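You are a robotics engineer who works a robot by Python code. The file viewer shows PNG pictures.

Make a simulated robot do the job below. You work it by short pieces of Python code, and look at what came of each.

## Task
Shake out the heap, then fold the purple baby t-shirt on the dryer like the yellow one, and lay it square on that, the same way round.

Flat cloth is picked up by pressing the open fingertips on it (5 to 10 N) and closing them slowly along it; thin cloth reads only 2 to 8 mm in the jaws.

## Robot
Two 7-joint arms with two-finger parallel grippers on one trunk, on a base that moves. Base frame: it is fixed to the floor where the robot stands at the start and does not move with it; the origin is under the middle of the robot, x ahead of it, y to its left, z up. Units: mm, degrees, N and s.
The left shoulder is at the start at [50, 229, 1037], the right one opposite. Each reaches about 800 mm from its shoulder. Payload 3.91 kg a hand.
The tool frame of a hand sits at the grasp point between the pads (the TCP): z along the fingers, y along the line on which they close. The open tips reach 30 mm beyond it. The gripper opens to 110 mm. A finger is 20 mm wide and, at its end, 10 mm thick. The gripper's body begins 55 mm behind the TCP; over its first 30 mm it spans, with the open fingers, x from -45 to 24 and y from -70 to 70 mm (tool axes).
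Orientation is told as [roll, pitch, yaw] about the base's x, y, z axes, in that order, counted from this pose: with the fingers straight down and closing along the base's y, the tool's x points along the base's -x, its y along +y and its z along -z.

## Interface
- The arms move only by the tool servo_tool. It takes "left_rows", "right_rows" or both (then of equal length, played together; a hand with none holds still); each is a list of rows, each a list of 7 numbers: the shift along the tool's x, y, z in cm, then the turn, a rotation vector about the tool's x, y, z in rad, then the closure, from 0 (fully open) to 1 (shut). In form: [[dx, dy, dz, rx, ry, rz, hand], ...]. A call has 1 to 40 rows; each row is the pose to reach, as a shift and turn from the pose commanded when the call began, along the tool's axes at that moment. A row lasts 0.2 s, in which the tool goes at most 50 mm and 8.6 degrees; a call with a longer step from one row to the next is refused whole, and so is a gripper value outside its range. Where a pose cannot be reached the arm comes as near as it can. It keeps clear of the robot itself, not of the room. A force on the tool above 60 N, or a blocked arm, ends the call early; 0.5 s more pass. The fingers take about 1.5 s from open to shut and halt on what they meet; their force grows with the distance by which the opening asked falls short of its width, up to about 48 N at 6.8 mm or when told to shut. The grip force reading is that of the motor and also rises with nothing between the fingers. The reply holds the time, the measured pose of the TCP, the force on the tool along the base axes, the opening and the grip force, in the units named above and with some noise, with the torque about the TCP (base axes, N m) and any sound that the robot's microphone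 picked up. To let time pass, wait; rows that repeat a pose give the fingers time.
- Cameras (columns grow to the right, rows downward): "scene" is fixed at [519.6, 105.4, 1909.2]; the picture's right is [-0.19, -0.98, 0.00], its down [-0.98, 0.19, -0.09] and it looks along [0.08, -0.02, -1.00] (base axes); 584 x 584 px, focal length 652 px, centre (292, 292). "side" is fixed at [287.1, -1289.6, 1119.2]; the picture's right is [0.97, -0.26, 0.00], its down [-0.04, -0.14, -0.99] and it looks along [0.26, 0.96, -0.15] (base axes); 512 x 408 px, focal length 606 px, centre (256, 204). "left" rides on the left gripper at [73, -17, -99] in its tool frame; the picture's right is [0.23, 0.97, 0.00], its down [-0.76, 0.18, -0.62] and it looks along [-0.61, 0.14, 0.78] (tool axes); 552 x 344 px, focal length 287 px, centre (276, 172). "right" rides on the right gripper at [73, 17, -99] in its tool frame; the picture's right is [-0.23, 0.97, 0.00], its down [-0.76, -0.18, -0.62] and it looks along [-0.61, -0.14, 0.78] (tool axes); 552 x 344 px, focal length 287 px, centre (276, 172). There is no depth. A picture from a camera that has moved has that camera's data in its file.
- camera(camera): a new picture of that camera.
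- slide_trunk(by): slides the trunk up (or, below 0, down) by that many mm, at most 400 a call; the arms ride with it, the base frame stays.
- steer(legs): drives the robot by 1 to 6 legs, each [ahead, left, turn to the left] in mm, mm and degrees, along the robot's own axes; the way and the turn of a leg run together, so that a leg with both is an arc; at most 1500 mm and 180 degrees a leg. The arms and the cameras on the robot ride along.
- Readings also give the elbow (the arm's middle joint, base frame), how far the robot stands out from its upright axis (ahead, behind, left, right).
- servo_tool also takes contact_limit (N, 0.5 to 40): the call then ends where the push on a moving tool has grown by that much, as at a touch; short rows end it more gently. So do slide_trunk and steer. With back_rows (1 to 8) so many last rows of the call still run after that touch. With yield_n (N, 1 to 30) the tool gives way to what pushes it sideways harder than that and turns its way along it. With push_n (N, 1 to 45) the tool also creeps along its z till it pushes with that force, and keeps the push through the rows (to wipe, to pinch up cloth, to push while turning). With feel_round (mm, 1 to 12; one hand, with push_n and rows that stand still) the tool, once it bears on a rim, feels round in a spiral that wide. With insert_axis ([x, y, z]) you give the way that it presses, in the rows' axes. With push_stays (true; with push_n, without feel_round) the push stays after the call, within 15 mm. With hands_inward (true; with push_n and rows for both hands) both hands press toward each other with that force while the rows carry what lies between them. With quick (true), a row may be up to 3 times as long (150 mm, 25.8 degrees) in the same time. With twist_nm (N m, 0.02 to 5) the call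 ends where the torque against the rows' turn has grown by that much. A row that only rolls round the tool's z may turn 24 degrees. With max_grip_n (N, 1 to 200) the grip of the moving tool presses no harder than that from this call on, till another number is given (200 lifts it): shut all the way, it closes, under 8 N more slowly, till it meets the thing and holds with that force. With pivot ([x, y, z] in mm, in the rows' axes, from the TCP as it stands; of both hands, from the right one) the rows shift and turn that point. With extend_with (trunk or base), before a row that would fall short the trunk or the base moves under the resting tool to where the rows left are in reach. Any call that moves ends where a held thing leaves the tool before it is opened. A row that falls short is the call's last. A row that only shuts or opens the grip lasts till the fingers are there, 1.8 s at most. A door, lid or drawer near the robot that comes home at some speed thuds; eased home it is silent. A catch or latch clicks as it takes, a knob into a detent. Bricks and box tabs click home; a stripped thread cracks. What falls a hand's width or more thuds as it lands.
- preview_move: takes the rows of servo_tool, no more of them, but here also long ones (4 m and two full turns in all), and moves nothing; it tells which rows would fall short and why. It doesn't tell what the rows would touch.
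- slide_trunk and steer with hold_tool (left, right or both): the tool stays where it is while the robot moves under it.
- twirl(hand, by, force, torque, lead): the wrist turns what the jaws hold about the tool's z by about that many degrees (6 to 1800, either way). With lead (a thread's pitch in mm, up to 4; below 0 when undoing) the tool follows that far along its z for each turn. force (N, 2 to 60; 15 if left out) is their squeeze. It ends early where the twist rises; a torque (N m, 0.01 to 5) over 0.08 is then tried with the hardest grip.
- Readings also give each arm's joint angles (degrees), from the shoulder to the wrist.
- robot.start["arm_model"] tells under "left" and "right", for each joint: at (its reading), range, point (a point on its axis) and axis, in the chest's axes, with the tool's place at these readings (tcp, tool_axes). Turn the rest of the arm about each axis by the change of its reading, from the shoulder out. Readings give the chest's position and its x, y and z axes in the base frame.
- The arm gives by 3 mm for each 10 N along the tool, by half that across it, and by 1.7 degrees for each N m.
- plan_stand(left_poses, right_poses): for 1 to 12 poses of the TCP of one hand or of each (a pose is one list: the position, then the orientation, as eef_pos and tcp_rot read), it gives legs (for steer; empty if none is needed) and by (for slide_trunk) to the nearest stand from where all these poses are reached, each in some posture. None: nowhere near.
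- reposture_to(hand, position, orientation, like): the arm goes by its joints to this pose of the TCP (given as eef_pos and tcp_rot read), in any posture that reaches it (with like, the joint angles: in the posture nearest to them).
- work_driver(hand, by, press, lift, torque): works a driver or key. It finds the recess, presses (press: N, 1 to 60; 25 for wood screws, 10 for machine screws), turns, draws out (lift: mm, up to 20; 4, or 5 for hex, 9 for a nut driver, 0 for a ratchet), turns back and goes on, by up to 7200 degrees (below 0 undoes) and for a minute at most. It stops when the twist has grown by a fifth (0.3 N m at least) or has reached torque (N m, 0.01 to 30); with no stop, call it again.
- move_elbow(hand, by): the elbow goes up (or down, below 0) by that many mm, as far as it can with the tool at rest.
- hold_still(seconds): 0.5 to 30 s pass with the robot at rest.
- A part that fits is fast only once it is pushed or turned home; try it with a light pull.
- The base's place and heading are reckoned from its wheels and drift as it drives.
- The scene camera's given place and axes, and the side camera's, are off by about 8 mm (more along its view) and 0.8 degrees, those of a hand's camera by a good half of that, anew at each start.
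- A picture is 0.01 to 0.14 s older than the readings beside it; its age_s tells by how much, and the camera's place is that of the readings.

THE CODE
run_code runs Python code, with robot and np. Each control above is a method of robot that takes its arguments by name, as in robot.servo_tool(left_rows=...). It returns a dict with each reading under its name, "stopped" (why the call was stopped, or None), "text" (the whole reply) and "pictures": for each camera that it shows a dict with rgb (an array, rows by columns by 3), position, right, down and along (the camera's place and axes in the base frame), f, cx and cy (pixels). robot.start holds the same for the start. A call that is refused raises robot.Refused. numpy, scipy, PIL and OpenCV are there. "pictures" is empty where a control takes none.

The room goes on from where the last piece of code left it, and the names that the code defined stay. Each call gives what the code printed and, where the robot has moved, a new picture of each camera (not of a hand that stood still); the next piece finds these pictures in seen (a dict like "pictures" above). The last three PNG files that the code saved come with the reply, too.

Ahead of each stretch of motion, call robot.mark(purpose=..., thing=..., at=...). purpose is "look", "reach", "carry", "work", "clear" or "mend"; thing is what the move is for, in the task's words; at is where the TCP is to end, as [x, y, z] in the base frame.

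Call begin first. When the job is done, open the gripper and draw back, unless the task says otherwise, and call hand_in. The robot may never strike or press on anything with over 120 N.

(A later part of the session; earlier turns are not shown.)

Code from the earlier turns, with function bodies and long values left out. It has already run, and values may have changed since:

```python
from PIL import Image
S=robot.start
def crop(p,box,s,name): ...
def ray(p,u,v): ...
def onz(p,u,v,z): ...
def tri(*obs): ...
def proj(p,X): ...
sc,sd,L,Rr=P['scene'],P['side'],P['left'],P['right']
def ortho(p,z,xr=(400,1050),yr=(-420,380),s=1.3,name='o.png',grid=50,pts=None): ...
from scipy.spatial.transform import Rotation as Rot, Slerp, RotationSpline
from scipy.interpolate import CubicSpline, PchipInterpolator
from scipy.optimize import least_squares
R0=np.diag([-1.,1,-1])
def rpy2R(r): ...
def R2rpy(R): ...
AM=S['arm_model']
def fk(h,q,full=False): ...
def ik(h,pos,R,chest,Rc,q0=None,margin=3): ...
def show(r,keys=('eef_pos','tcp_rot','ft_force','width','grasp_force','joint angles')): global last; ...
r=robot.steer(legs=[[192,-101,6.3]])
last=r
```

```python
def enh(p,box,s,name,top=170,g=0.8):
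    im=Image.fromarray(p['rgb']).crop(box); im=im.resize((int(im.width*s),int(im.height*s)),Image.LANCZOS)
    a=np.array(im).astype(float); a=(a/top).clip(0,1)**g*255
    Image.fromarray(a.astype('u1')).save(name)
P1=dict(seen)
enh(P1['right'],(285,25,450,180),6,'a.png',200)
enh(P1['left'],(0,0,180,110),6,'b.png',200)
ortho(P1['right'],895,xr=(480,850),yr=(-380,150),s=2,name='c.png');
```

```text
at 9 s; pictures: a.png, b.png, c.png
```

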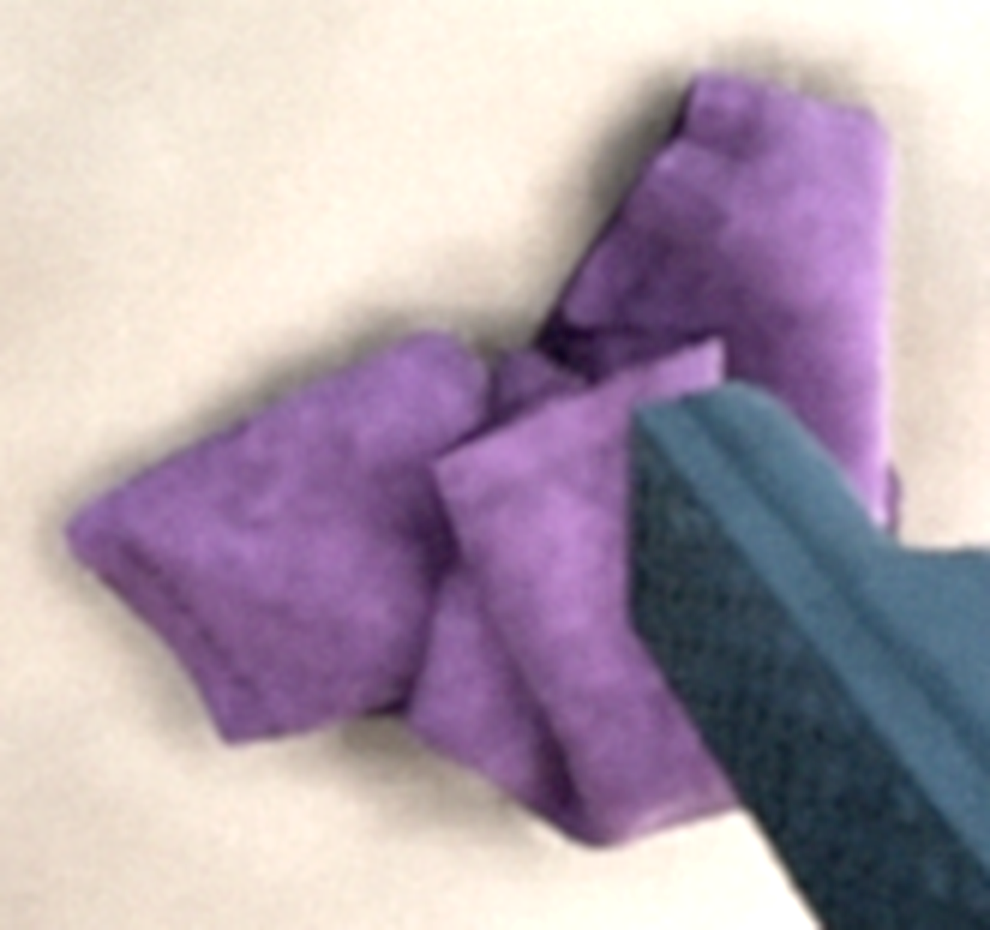

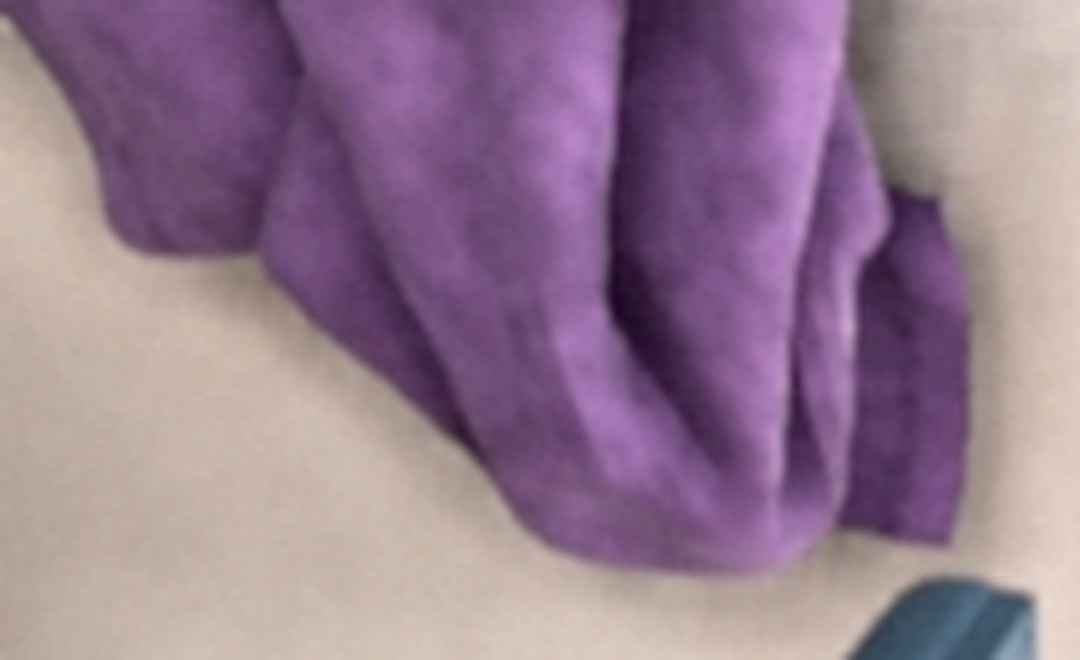

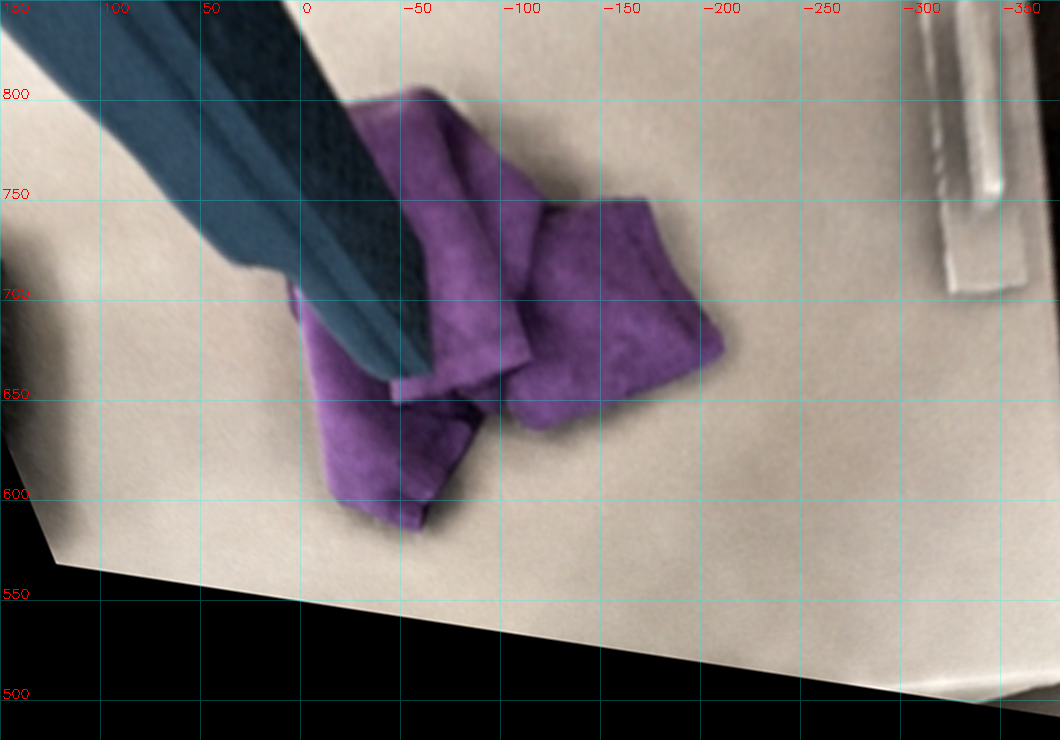

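```python
grip={'left':0.0,'right':0.0}
def pose(h,r=None):
    r=r or last
    return np.array(r[h+'_eef_pos'],float),rpy2R(r[h+'_tcp_rot'])
def W(w): return float(np.clip(1-w/110,0,1))
def asR(o): 
    o=np.array(o,float); return o if o.shape==(3,3) else rpy2R(o)
def mkrows(h,poses,start=None):
    p0,R_=start or pose(h); rows=[]
    for p,R,g in poses:
        rows.append([*(R_.T@(np.array(p)-p0)/10),*Rot.from_matrix(R_.T@R).as_rotvec(),float(np.clip(g,0,1))])
    return [[float(x) for x in r] for r in rows]
def plan(wps,speed=35,rs=6.5,n=None,ease=True,start=None):
    """wps: dict hand-> list of (pos,ori or None,grip or None); same count for both hands"""
    D={}
    for h,w in wps.items():
        p,R=(start or {}).get(h) or pose(h);g=grip[h];Ps=[p];Rs=[R];Gs=[g]
        for a in w:
            a=list(a)+[None]*(3-len(a))
            p=p if a[0] is None else np.array(a[0],float);R=R if a[1] is None else asR(a[1]);g=g if a[2] is None else a[2]
            Ps.append(p);Rs.append(R);Gs.append(g)
        D[h]=(np.array(Ps),Rot.from_matrix(np.array(Rs)),np.array(Gs))
    seg=None
    for h,(Ps,Rs,Gs) in D.items():
        d=np.maximum(np.linalg.norm(np.diff(Ps,axis=0),axis=1)/speed,np.degrees((Rs[:-1].inv()*Rs[1:]).magnitude())/rs)
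        seg=d if seg is None else np.maximum(seg,d)
    seg=np.maximum(seg,0.3);T=np.r_[0,np.cumsum(seg)]
    N=n or max(2,int(np.ceil(T[-1]*(1.2 if ease else 1))))
    while True:
        s=np.arange(1,N+1)/N
        if ease:
            a=min(0.5,max(0.18,1.5/N));vm=1/(1-a)
            s=np.where(s<a,vm*s*s/(2*a),np.where(s>1-a,1-vm*(1-s)**2/(2*a),vm*(s-a/2)))
        t=np.clip(s*T[-1],0,T[-1]);out={};ok=True
        for h,(Ps,Rs,Gs) in D.items():
            pp=PchipInterpolator(T,Ps)(t) if len(T)>2 else Ps[0]+np.outer(t/T[-1],Ps[1]-Ps[0])
            rr=Slerp(T,Rs)(t);gg=np.interp(t,T,Gs)
            out[h]=[(pp[i],rr[i].as_matrix(),gg[i]) for i in range(N)]
            al=np.vstack([Ps[0],pp]);ar=Rot.concatenate([Rs[0],rr])
            if np.linalg.norm(np.diff(al,axis=0),axis=1).max()>48 or np.degrees((ar[:-1].inv()*ar[1:]).magnitude()).max()>8.2: ok=False
        if ok: return out
        N+=1
def run(pl,preview=False,quiet=False,start=None,**kw):
    global last
    args={h+'_rows':mkrows(h,v,(start or {}).get(h)) for h,v in pl.items()}
    if preview:
        r=robot.preview_move(**args);print(len(list(pl.values())[0]),'rows:',r['text']);return r
    r=robot.servo_tool(**args,**kw)
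    for h,v in pl.items(): grip[h]=float(v[-1][2])
    last=r
    if not quiet: show(r)
    return r
def go(left=None,right=None,speed=35,rs=6.5,n=None,preview=False,quiet=False,ease=True,**kw):
    w={h:v for h,v in (('left',left),('right',right)) if v is not None}
    return run(plan(w,speed,rs,n,ease),preview,quiet,**kw)
wp=[([655,-115,1060],[0,-8,11],W(55)),([668,-108,1010],[0,-10,13],W(50))]
go(right=wp,preview=True)
robot.mark(purpose='reach',thing='purple baby t-shirt (top sleeve)',at=[670,-108,945])
r=go(right=wp)
```

```text
10 rows: every row is in reach
t 12.0 stopped None
  left eef_pos=[607.4, 141.5, 1215.7] tcp_rot=[0.2, 0.3, 4.8] ft_force=[-0.1, 0.0, 0.1] width=110.0 grasp_force=0.2 joint angles=[146.2, 19.4, -129.9, 66.4, -37.9, 100.7, -147.3]
  right eef_pos=[667.3, -108.2, 1010.0] tcp_rot=[-0.1, -10.0, 13.2] ft_force=[-0.2, 0.0, 0.4] width=50.8 grasp_force=0.0 joint angles=[128.0, 17.6, -126.1, 87.6, -58.8, 66.2, -133.6]
   ["right joints allow a turn about the tool's z of: [320.0, -40.0]", 'stops so far: 1']
at 12 s; pictures: scene, right, side
```

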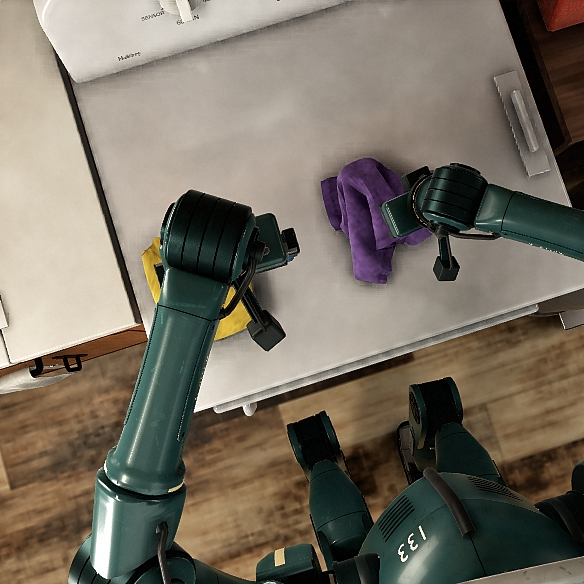

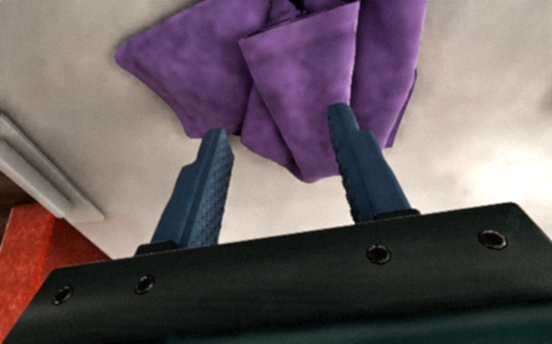

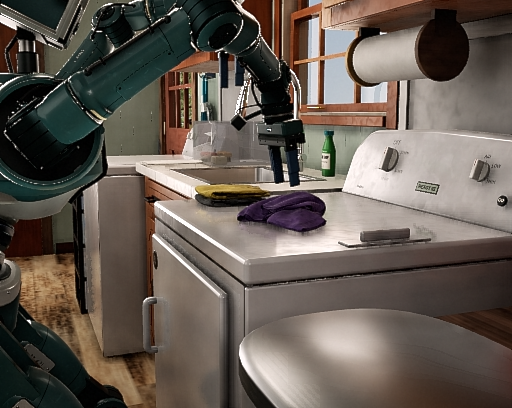

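```python
P2=dict(seen);r2=P2['right'];r1=P1['right']
print('top corner',tri((r2,239,40),(r1,357.3,101.7),(Rr,353.5,211)))
print('top corner',tri((r2,239,40),(sc,417.3,230.5),(L,19.5,121.5)))
print('under corner',tri((r2,359.5,1),(r1,405.3,81.5),(Rr,394.5,193)))
print('right tip',tri((r2,114,56),(r1,296,114),(Rr,300.5,214)))
print('right tip',tri((r2,114,56),(sc,465,207)))
p,R=pose('right')
for s in (-1,1):
    X=p+R@np.array([0,s*25.4,30]);print(X,proj(r2,X),proj(P2['side'],X))
enh(r2,(100,0,440,200),3,'a.png',200)
crop(P2['side'],(230,110,340,240),7,'b.png')
```

```text
top corner (array([ 644.8, -126.1,  941.9]), [1.9, 1.2, 0.7])
top corner (array([ 654.6, -123.4,  923.1]), [4.3, 7.1, 3.5])
under corner (array([628.1, -63.1, 935.9]), [0.9, 1.3, 0.5])
right tip (array([ 668.4, -211.4,  908.4]), [1.3, 0.8, 0.5])
right tip (array([ 681.2, -214.6,  887.3]), [8.1, 8.1])
[ 678.17636336 -131.79202121  980.49947026] [228.46875352 139.46912515] [294.20386296 183.71058117]
[666.59114616 -82.33077256 980.41215456] [324.67977792 119.76012386] [281.42501063 181.3395403 ]
at 12 s; pictures: a.png, b.png
```

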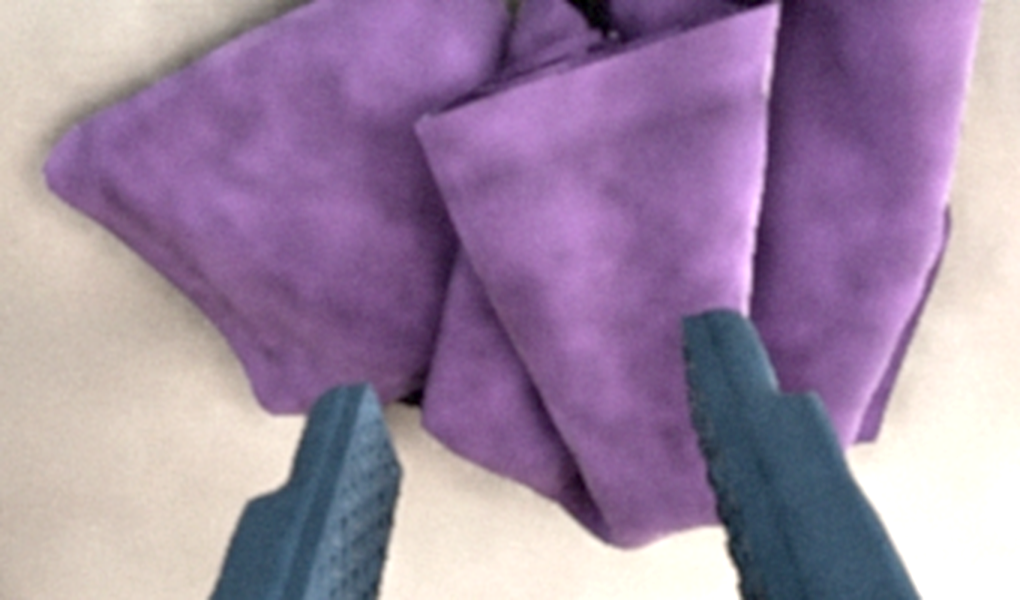

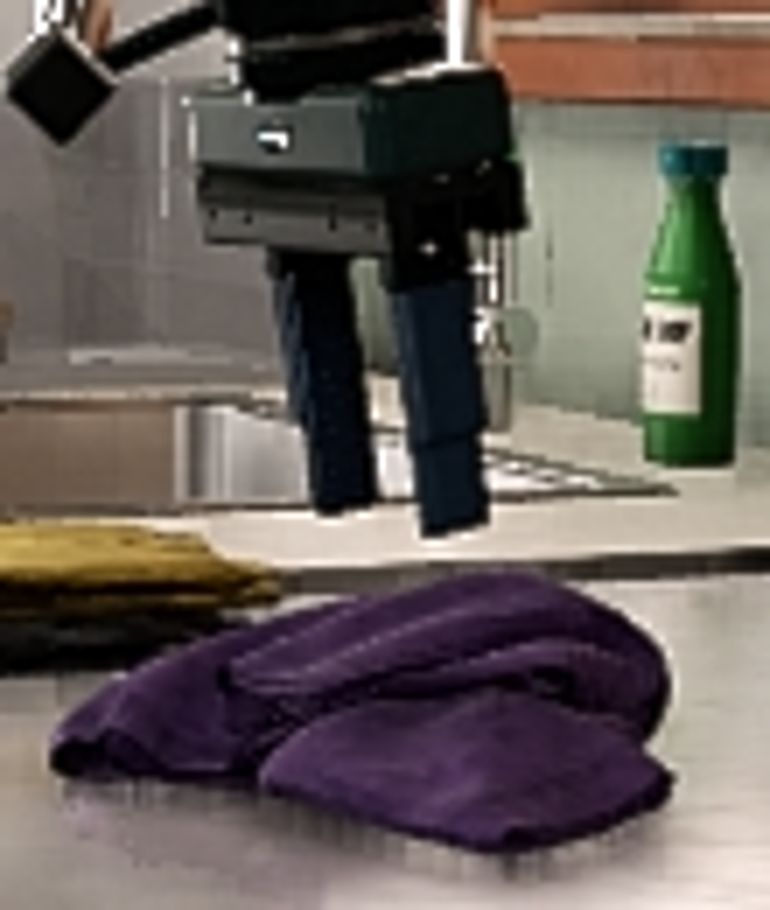

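```python
robot.mark(purpose='reach',thing='purple baby t-shirt (top sleeve)',at=[658,-109,950])
r=go(right=[([658,-109,950],[0,-10,13],W(50))],speed=20,contact_limit=5)
enh(r['pictures']['right'],(100,0,440,260),3,'a.png',200)
crop(r['pictures']['side'],(230,130,340,240),7,'b.png')
```

```text
t 15.0 stopped None
  left eef_pos=[607.3, 141.6, 1215.7] tcp_rot=[0.2, 0.3, 4.9] ft_force=[-0.2, 0.1, 0.1] width=110.0 grasp_force=0.1 joint angles=[146.1, 19.5, -129.9, 66.6, -38.0, 100.6, -147.2]
  right eef_pos=[658.5, -109.0, 950.4] tcp_rot=[0.0, -10.0, 12.8] ft_force=[-0.1, -0.5, 0.3] width=47.8 grasp_force=0.1 joint angles=[122.6, 18.4, -127.5, 92.5, -66.1, 60.1, -127.3]
   ["right joints allow a turn about the tool's z of: [310.0, -50.0]", 'stops so far: 1']
Traceback (most recent call last):
  File "code11", line 4, in <module>
    enh(r['pictures']['right'],(100,0,440,260),3,'a.png',200)
        ~~~~~~~~~~~~~^^^^^^^^^
KeyError: 'right'
at 15 s; pictures: scene, right, side
```

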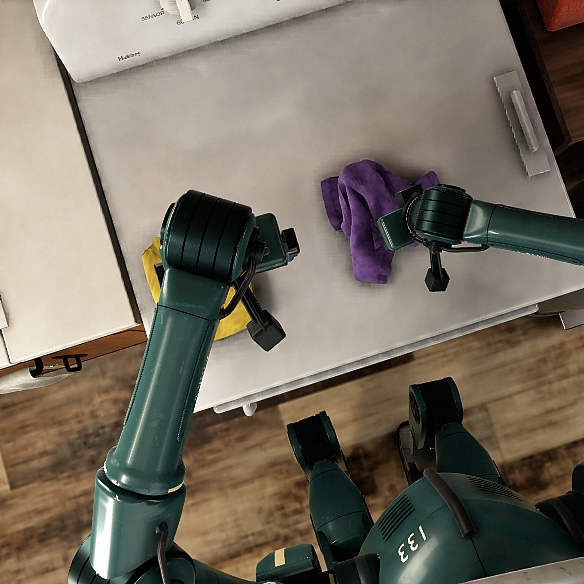

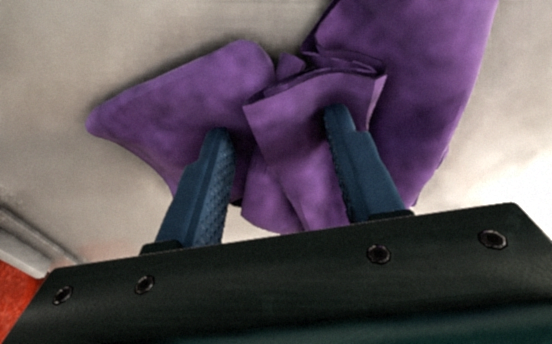

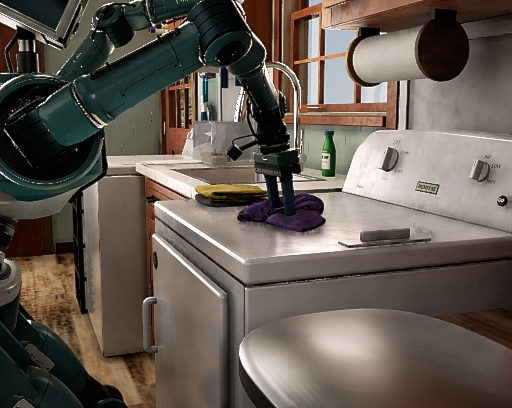

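```python
enh(seen['right'],(160,20,420,240),4,'a.png',200)
enh(seen['side'],(230,160,340,240),8,'b.png',140,0.7)
```

```text
at 15 s; pictures: a.png, b.png
```

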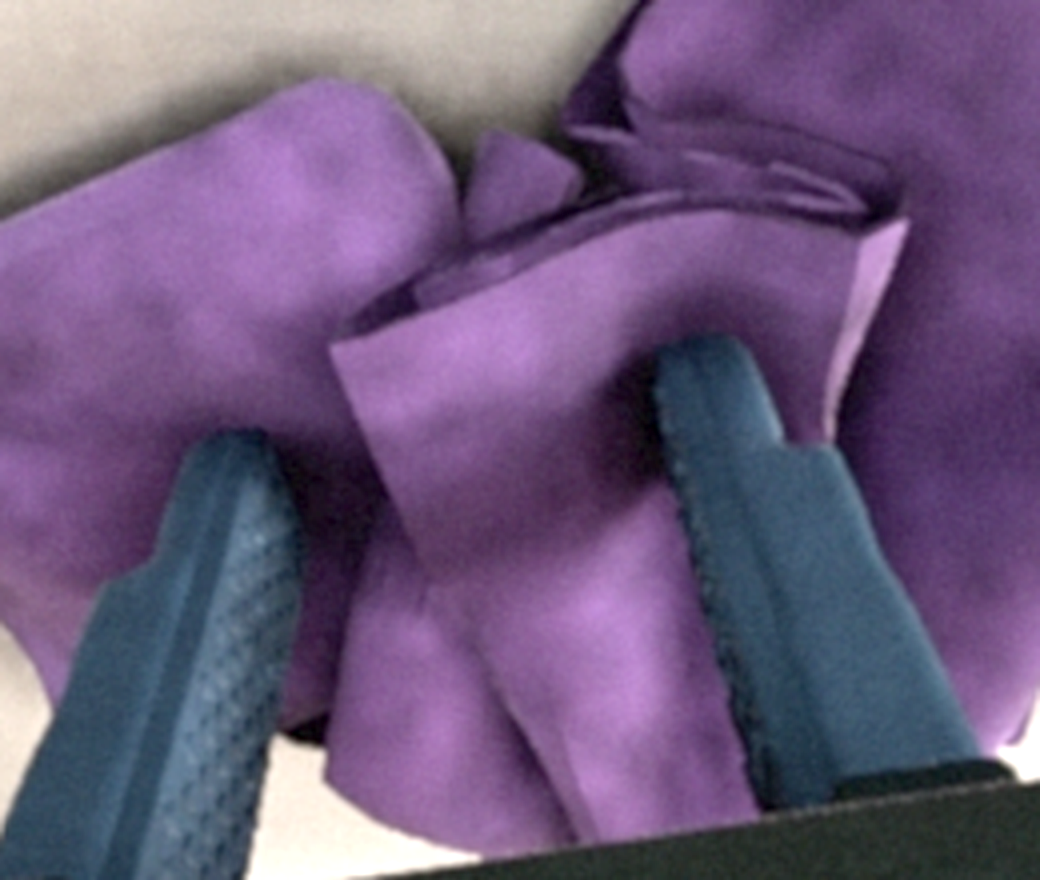

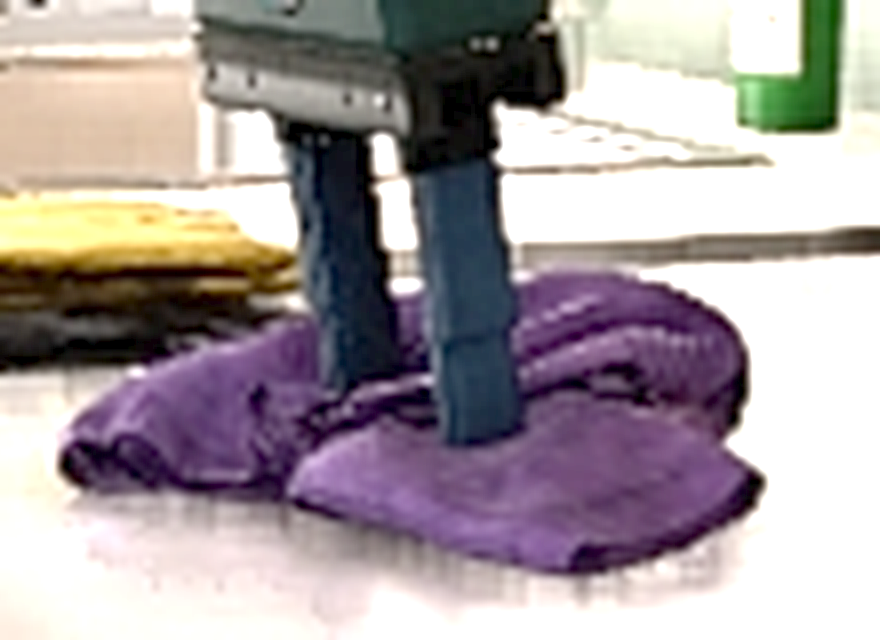

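```python
robot.mark(purpose='work',thing='purple baby t-shirt (pinch the sleeve)',at=[658,-107,947])
r=go(right=[([658,-107,947],[0,-10,13],1.0)],n=8,ease=False)
def pic(c): return robot.camera(camera=c)['pictures'][c]
enh(pic('right'),(160,20,420,240),4,'a.png',200)
```

```text
t 23.0 stopped None
  left eef_pos=[607.3, 141.6, 1215.7] tcp_rot=[0.2, 0.3, 4.9] ft_force=[-0.1, 0.2, 0.1] width=110.0 grasp_force=0.1 joint angles=[146.1, 19.5, -129.9, 66.6, -38.0, 100.6, -147.2]
  right eef_pos=[657.7, -107.4, 947.3] tcp_rot=[0.0, -10.1, 13.3] ft_force=[-0.4, -0.2, 1.0] width=6.0 grasp_force=7.1 joint angles=[122.2, 18.3, -127.4, 92.8, -66.6, 59.7, -127.3]
   ["right joints allow a turn about the tool's z of: [310.0, -50.0]", 'stops so far: 1']
at 23 s; pictures: scene, right, side, a.png
```

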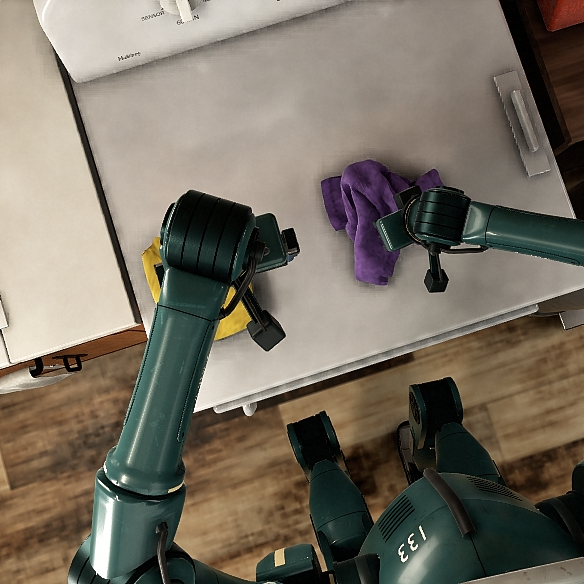

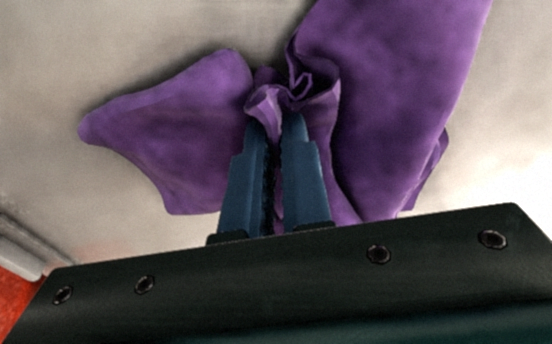

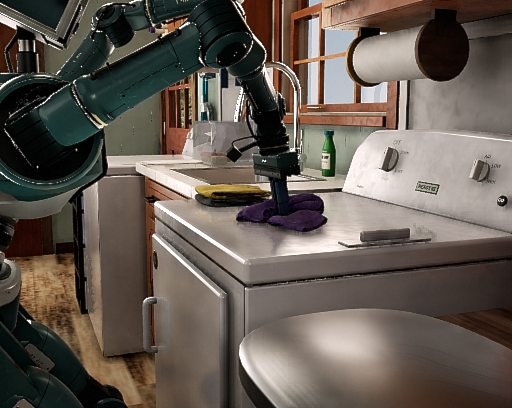

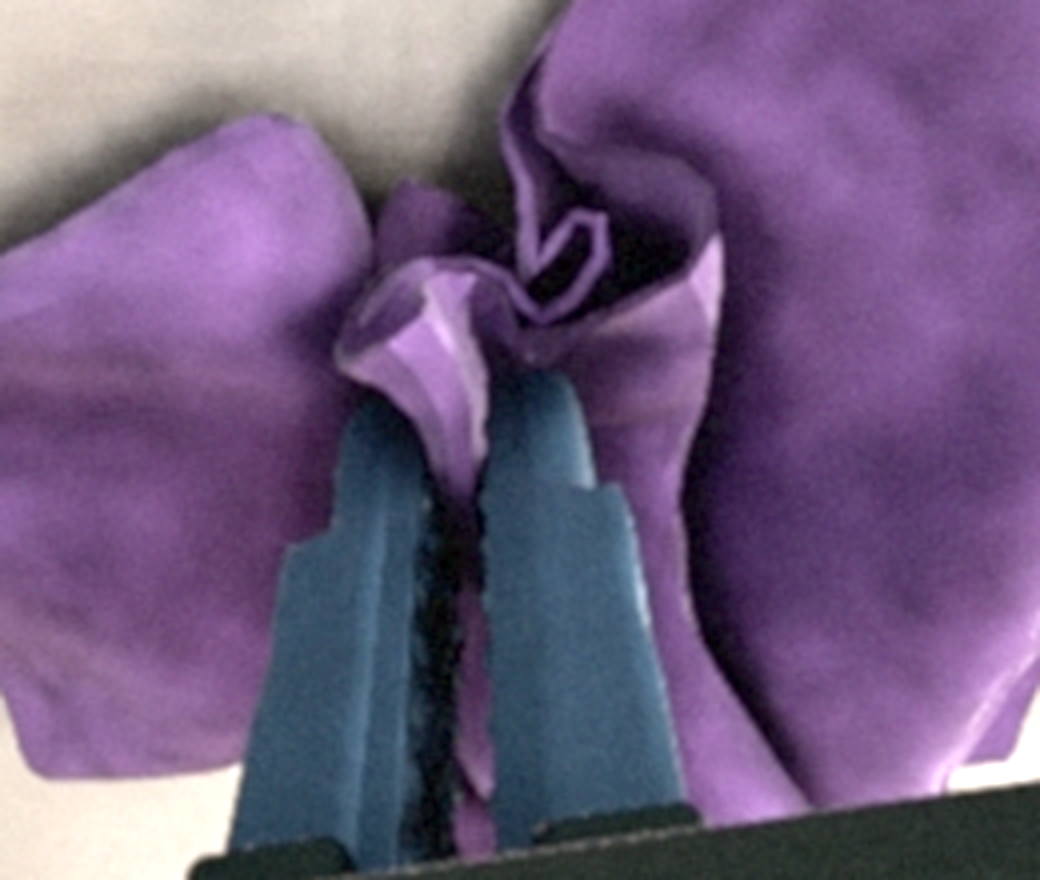

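```python
robot.mark(purpose='work',thing='purple baby t-shirt (draw the hem out of the heap)',at=[630,-175,1040])
r=go(right=[([652,-120,990],[0,-10,13],1.0),([630,-175,1040],[8,-10,10],1.0)],speed=22)
enh(pic('scene'),(290,130,500,320),5,'a.png',170)
enh(pic('side'),(210,120,350,245),7,'b.png',140,0.7)
```

```text
t 24.8 stopped None
  left eef_pos=[607.3, 142.0, 1215.2] tcp_rot=[0.2, 0.3, 4.9] ft_force=[-0.1, 0.2, 0.0] width=110.0 grasp_force=0.1 joint angles=[146.1, 19.5, -129.9, 66.4, -37.9, 100.7, -147.3]
  right eef_pos=[630.2, -174.7, 1040.1] tcp_rot=[8.2, -9.8, 9.8] ft_force=[0.4, -0.3, -0.1] width=6.0 grasp_force=6.4 joint angles=[133.1, 36.2, -123.4, 100.9, -59.1, 67.6, -133.7]
   ["right joints allow a turn about the tool's z of: [320.0, -40.0]", 'stops so far: 1']
at 25 s; pictures: scene, right, side, a.png, b.png
```

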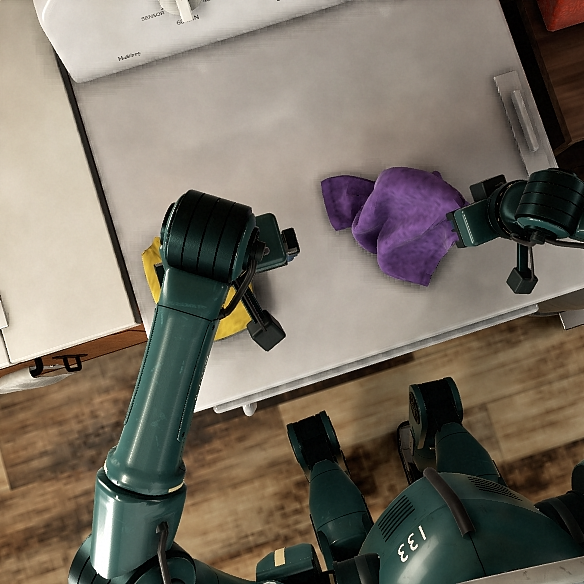

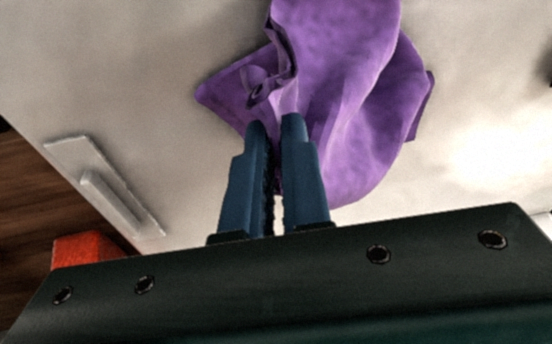

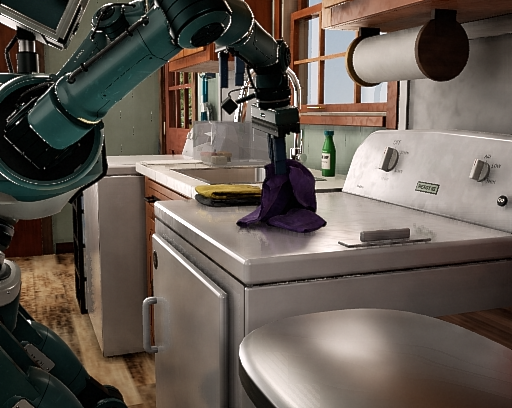

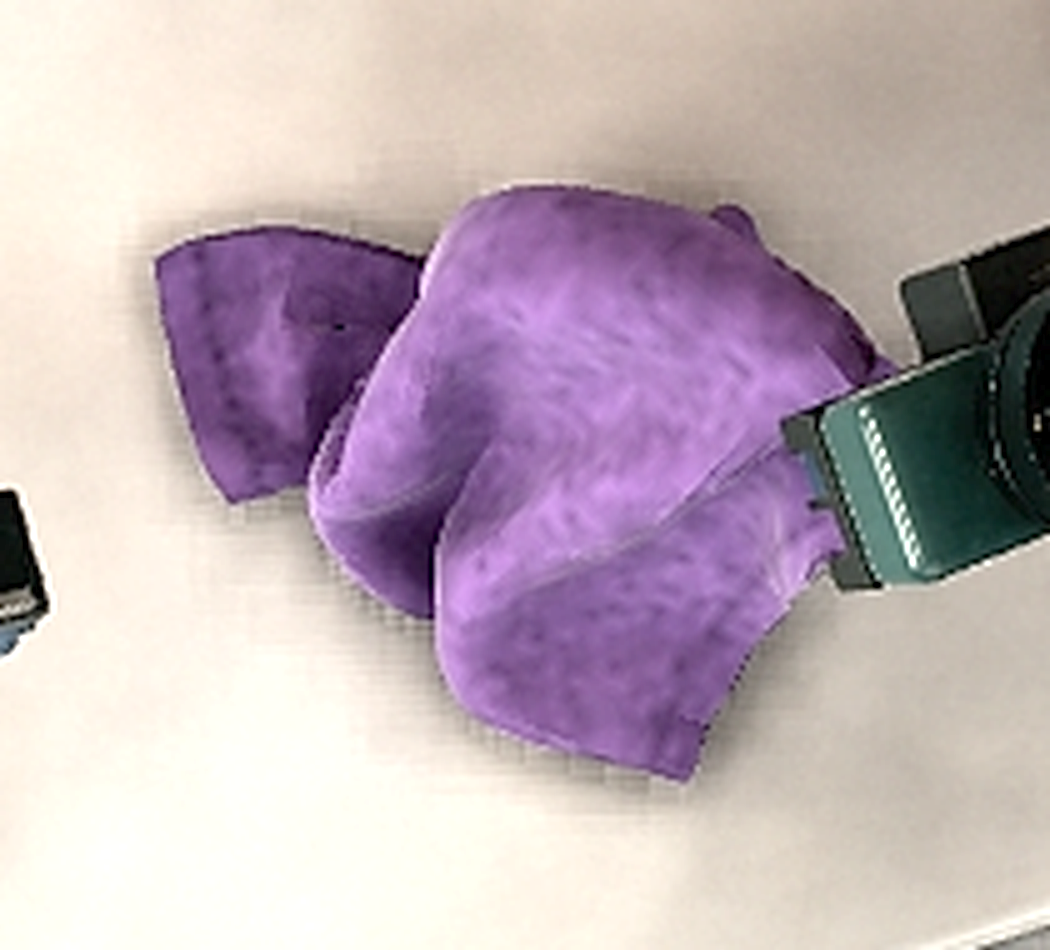

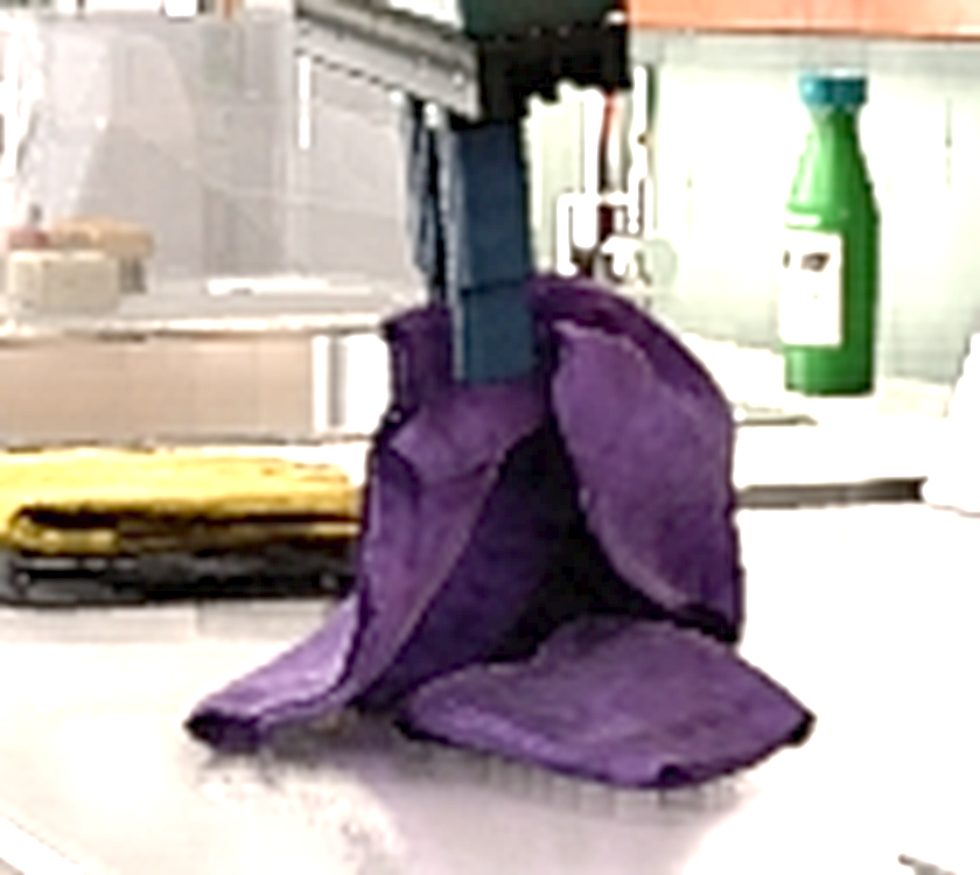

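```python
P3={'scene':pic('scene'),'side':pic('side'),'right':pic('right')}
print(onz(sc,428,286.5,900),onz(sc,385,271,900),onz(sc,441,258,930))
print(tri((sc,428,286.5),(sd,238,223-2.3)))
def tcp_from_tip(tip,o): return np.array(tip,float)-30*asR(o)[:,2]
oL=[0,-30,-31]
pre=tcp_from_tip([575,-115,960],oL);print(pre)
wp=[([575,-10,1110],[0,-18,-18],W(65)),(pre,oL,W(46))]
go(left=wp,preview=True)
robot.mark(purpose='reach',thing='purple baby t-shirt (other hem corner)',at=[575,-115,925])
r=go(left=wp)
```

```text
[ 571.91818931 -120.40408379  900.        ] [608.51104729 -59.69433761 900.        ] [ 609.00329642 -142.09593996  930.        ]
(array([ 568. , -117.9,  907.5]), [3.7, 3.7])
[ 562.14249049 -107.27442888  985.98076211]
12 rows: every row is in reach
t 28.7 stopped None
  left eef_pos=[561.7, -107.2, 986.0] tcp_rot=[0.3, -30.1, -31.1] ft_force=[0.1, 0.1, 0.1] width=46.8 grasp_force=0.1 joint angles=[139.1, 0.8, -125.6, 110.5, -79.1, 33.8, -112.4]
  right eef_pos=[630.4, -174.4, 1039.8] tcp_rot=[8.1, -9.7, 9.8] ft_force=[0.0, 0.1, -0.4] width=6.0 grasp_force=6.3 joint angles=[132.9, 36.1, -123.4, 100.8, -59.2, 67.7, -133.7]
   ["left joints allow a turn about the tool's z of: [60.0, -190.0]", 'stops so far: 1']
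at 29 s; pictures: scene, left, side
```

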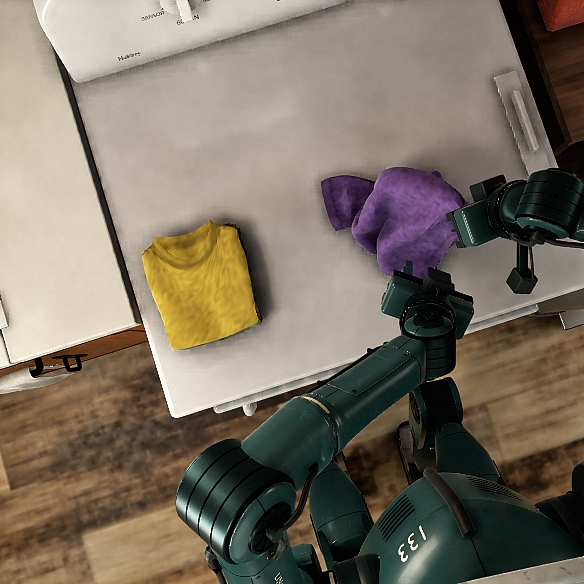

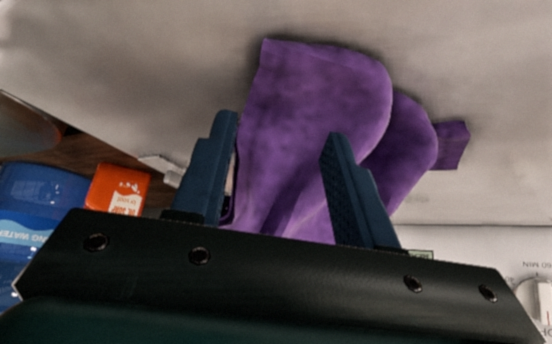

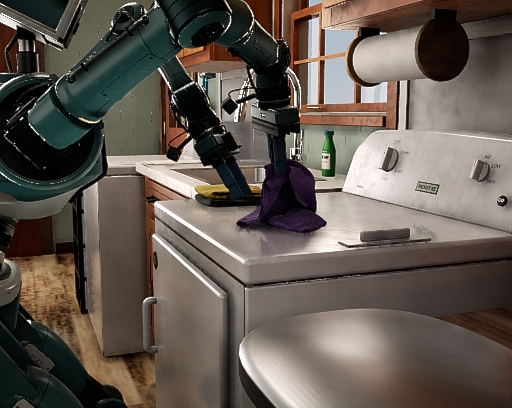

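```python
l4=seen['left'];SC_clear=seen['scene']
print(tri((l4,263.5,38.5),(sc,428,286.5),(sd,238,223-2.3)))
for z in (895,900,905,910): print(onz(l4,263.5,38.5,z),onz(l4,350,50,z),onz(l4,253,90,z+3))
ortho(l4,903,xr=(520,700),yr=(-200,0),s=4,name='a.png',grid=20)
ortho(P3['scene'],903,xr=(520,700),yr=(-200,0),s=4,name='b.png',grid=20);
```

```text
(array([ 566.3, -121.9,  907.3]), [4.5, 6.1, 3.0])
[ 574.04307449 -131.38040937  895.        ] [595.20952973 -81.52416304 895.        ] [ 615.46746985 -156.38074399  898.        ]
[ 569.86487398 -129.01007688  900.        ] [590.28339793 -80.91553537 900.        ] [ 609.70330127 -153.05652941  903.        ]
[ 565.68667346 -126.6397444   905.        ] [585.35726614 -80.3069077  905.        ] [ 603.93913268 -149.73231482  908.        ]
[ 561.50847295 -124.26941191  910.        ] [580.43113435 -79.69828003 910.        ] [ 598.17496409 -146.40810024  913.        ]
at 29 s; pictures: a.png, b.png
```

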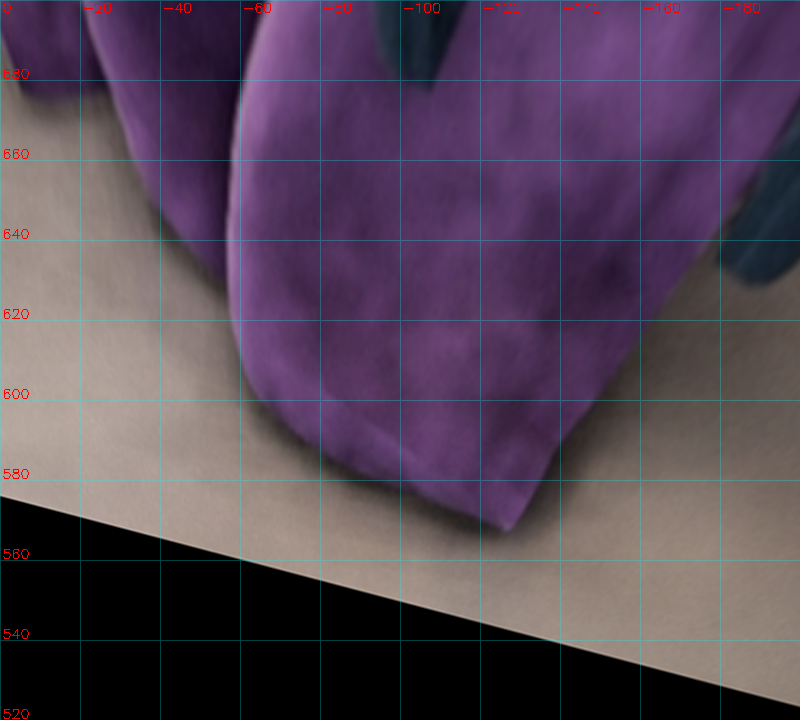

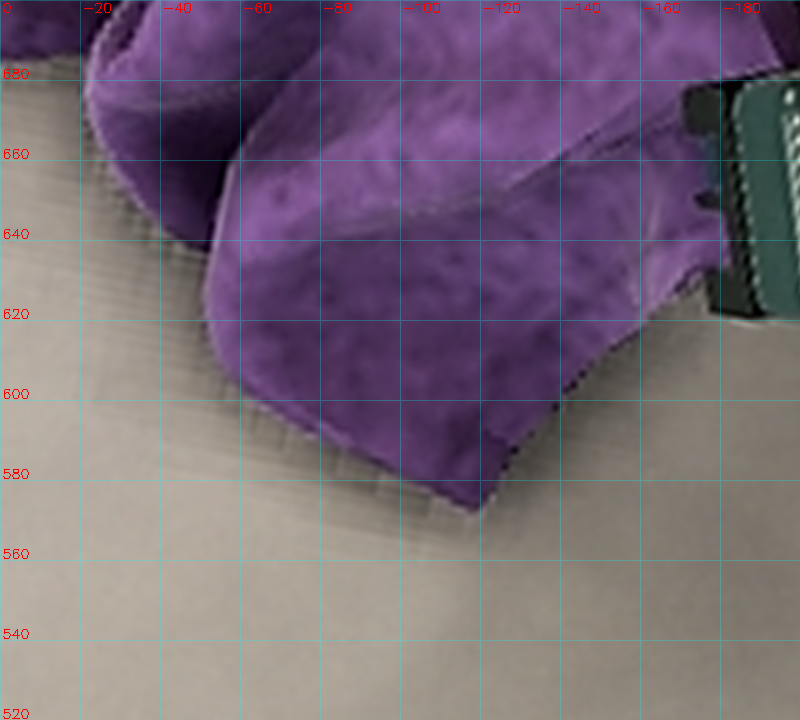

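```python
t1=tcp_from_tip([589,-125,922],oL);t2=tcp_from_tip([589,-125,890],oL)
robot.mark(purpose='reach',thing='purple baby t-shirt (other hem corner)',at=list(tcp_from_tip([589,-125,900],oL)))
r=go(left=[(t1,oL,W(46))],speed=25,quiet=True)
r=go(left=[(t2,oL,W(46))],speed=4,ease=False,contact_limit=4)
def lowest(h,r=None):
    p,R=pose(h,r);w=(r or last)[h+'_width']
    return min((p+R@np.array([sx*10,sy*(w/2+t),30]))[2] for sx in(-1,1) for sy in (-1,1) for t in (0,8))
print(lowest('left'))
```

```text
t 31.6 stopped stopped in row 7 (left hand): the force on the tool changed by as much as was asked; the commanded pose now lies on the row's line, as far along as the tool got
  left eef_pos=[576.0, -117.7, 931.9] tcp_rot=[-0.1, -30.2, -30.9] ft_force=[0.3, -0.1, 1.1] width=46.8 grasp_force=0.1 joint angles=[132.7, -5.1, -130.5, 107.2, -89.8, 29.1, -103.1]
  right eef_pos=[630.3, -174.6, 1039.9] tcp_rot=[8.1, -9.7, 9.8] ft_force=[0.1, 0.0, -0.1] width=6.0 grasp_force=6.7 joint angles=[132.9, 36.2, -123.4, 100.9, -59.2, 67.6, -133.6]
   ["left joints allow a turn about the tool's z of: [60.0, -300.0]", 'stops so far: 1', "stopped in row 7 (left hand): the force on the tool changed by as much as was asked; the commanded pose now lies on the row's line, as far along as the tool got"]
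900.8942308455581
at 32 s; pictures: scene, left, side
```

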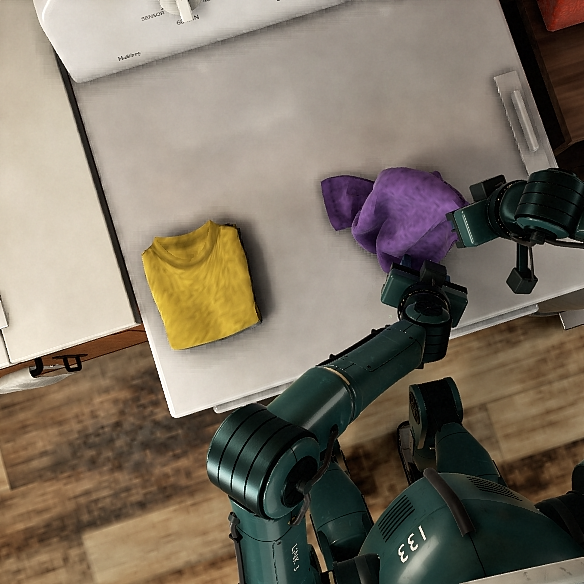

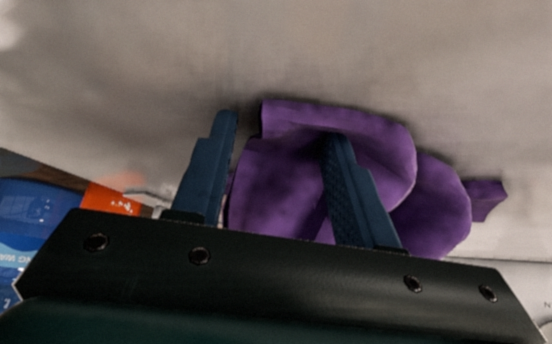

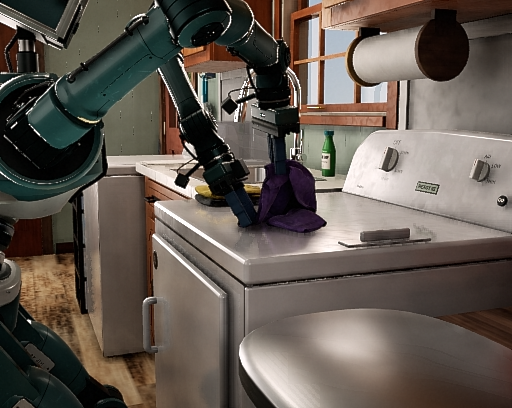

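```python
def pinch(hands,push=6,n=7,pre=2,**kw):
    global last
    args={}
    for h in hands:
        g0=grip[h];args[h+'_rows']=[[0,0,0,0,0,0,g0]]*pre+[[0,0,0,0,0,0,float(g0+(1-g0)*(i+1)/n)] for i in range(n)]
    r=robot.servo_tool(**args,push_n=push,**kw)
    for h in hands: grip[h]=1.0
    show(r);return r
robot.mark(purpose='work',thing='purple baby t-shirt (pinch the hem corner)',at=[576,-118,930])
r=pinch(['left'])
print(lowest('left'))
enh(pic('left'),(160,60,440,260),4,'a.png',200)
```

```text
t 39.5 stopped None
  left eef_pos=[577.9, -119.1, 931.3] tcp_rot=[0.2, -30.0, -31.3] ft_force=[-0.2, 1.1, 8.4] width=3.2 grasp_force=48.1 joint angles=[132.2, -5.2, -130.3, 106.4, -89.1, 29.5, -104.5]
  right eef_pos=[630.0, -174.4, 1039.9] tcp_rot=[8.1, -9.7, 9.8] ft_force=[0.1, -0.5, -0.4] width=6.0 grasp_force=7.0 joint angles=[132.9, 36.2, -123.4, 100.9, -59.2, 67.6, -133.6]
   ["left joints allow a turn about the tool's z of: [60.0, -290.0]", 'stops so far: 1']
900.2903754392676
at 40 s; pictures: scene, left, side, a.png
```

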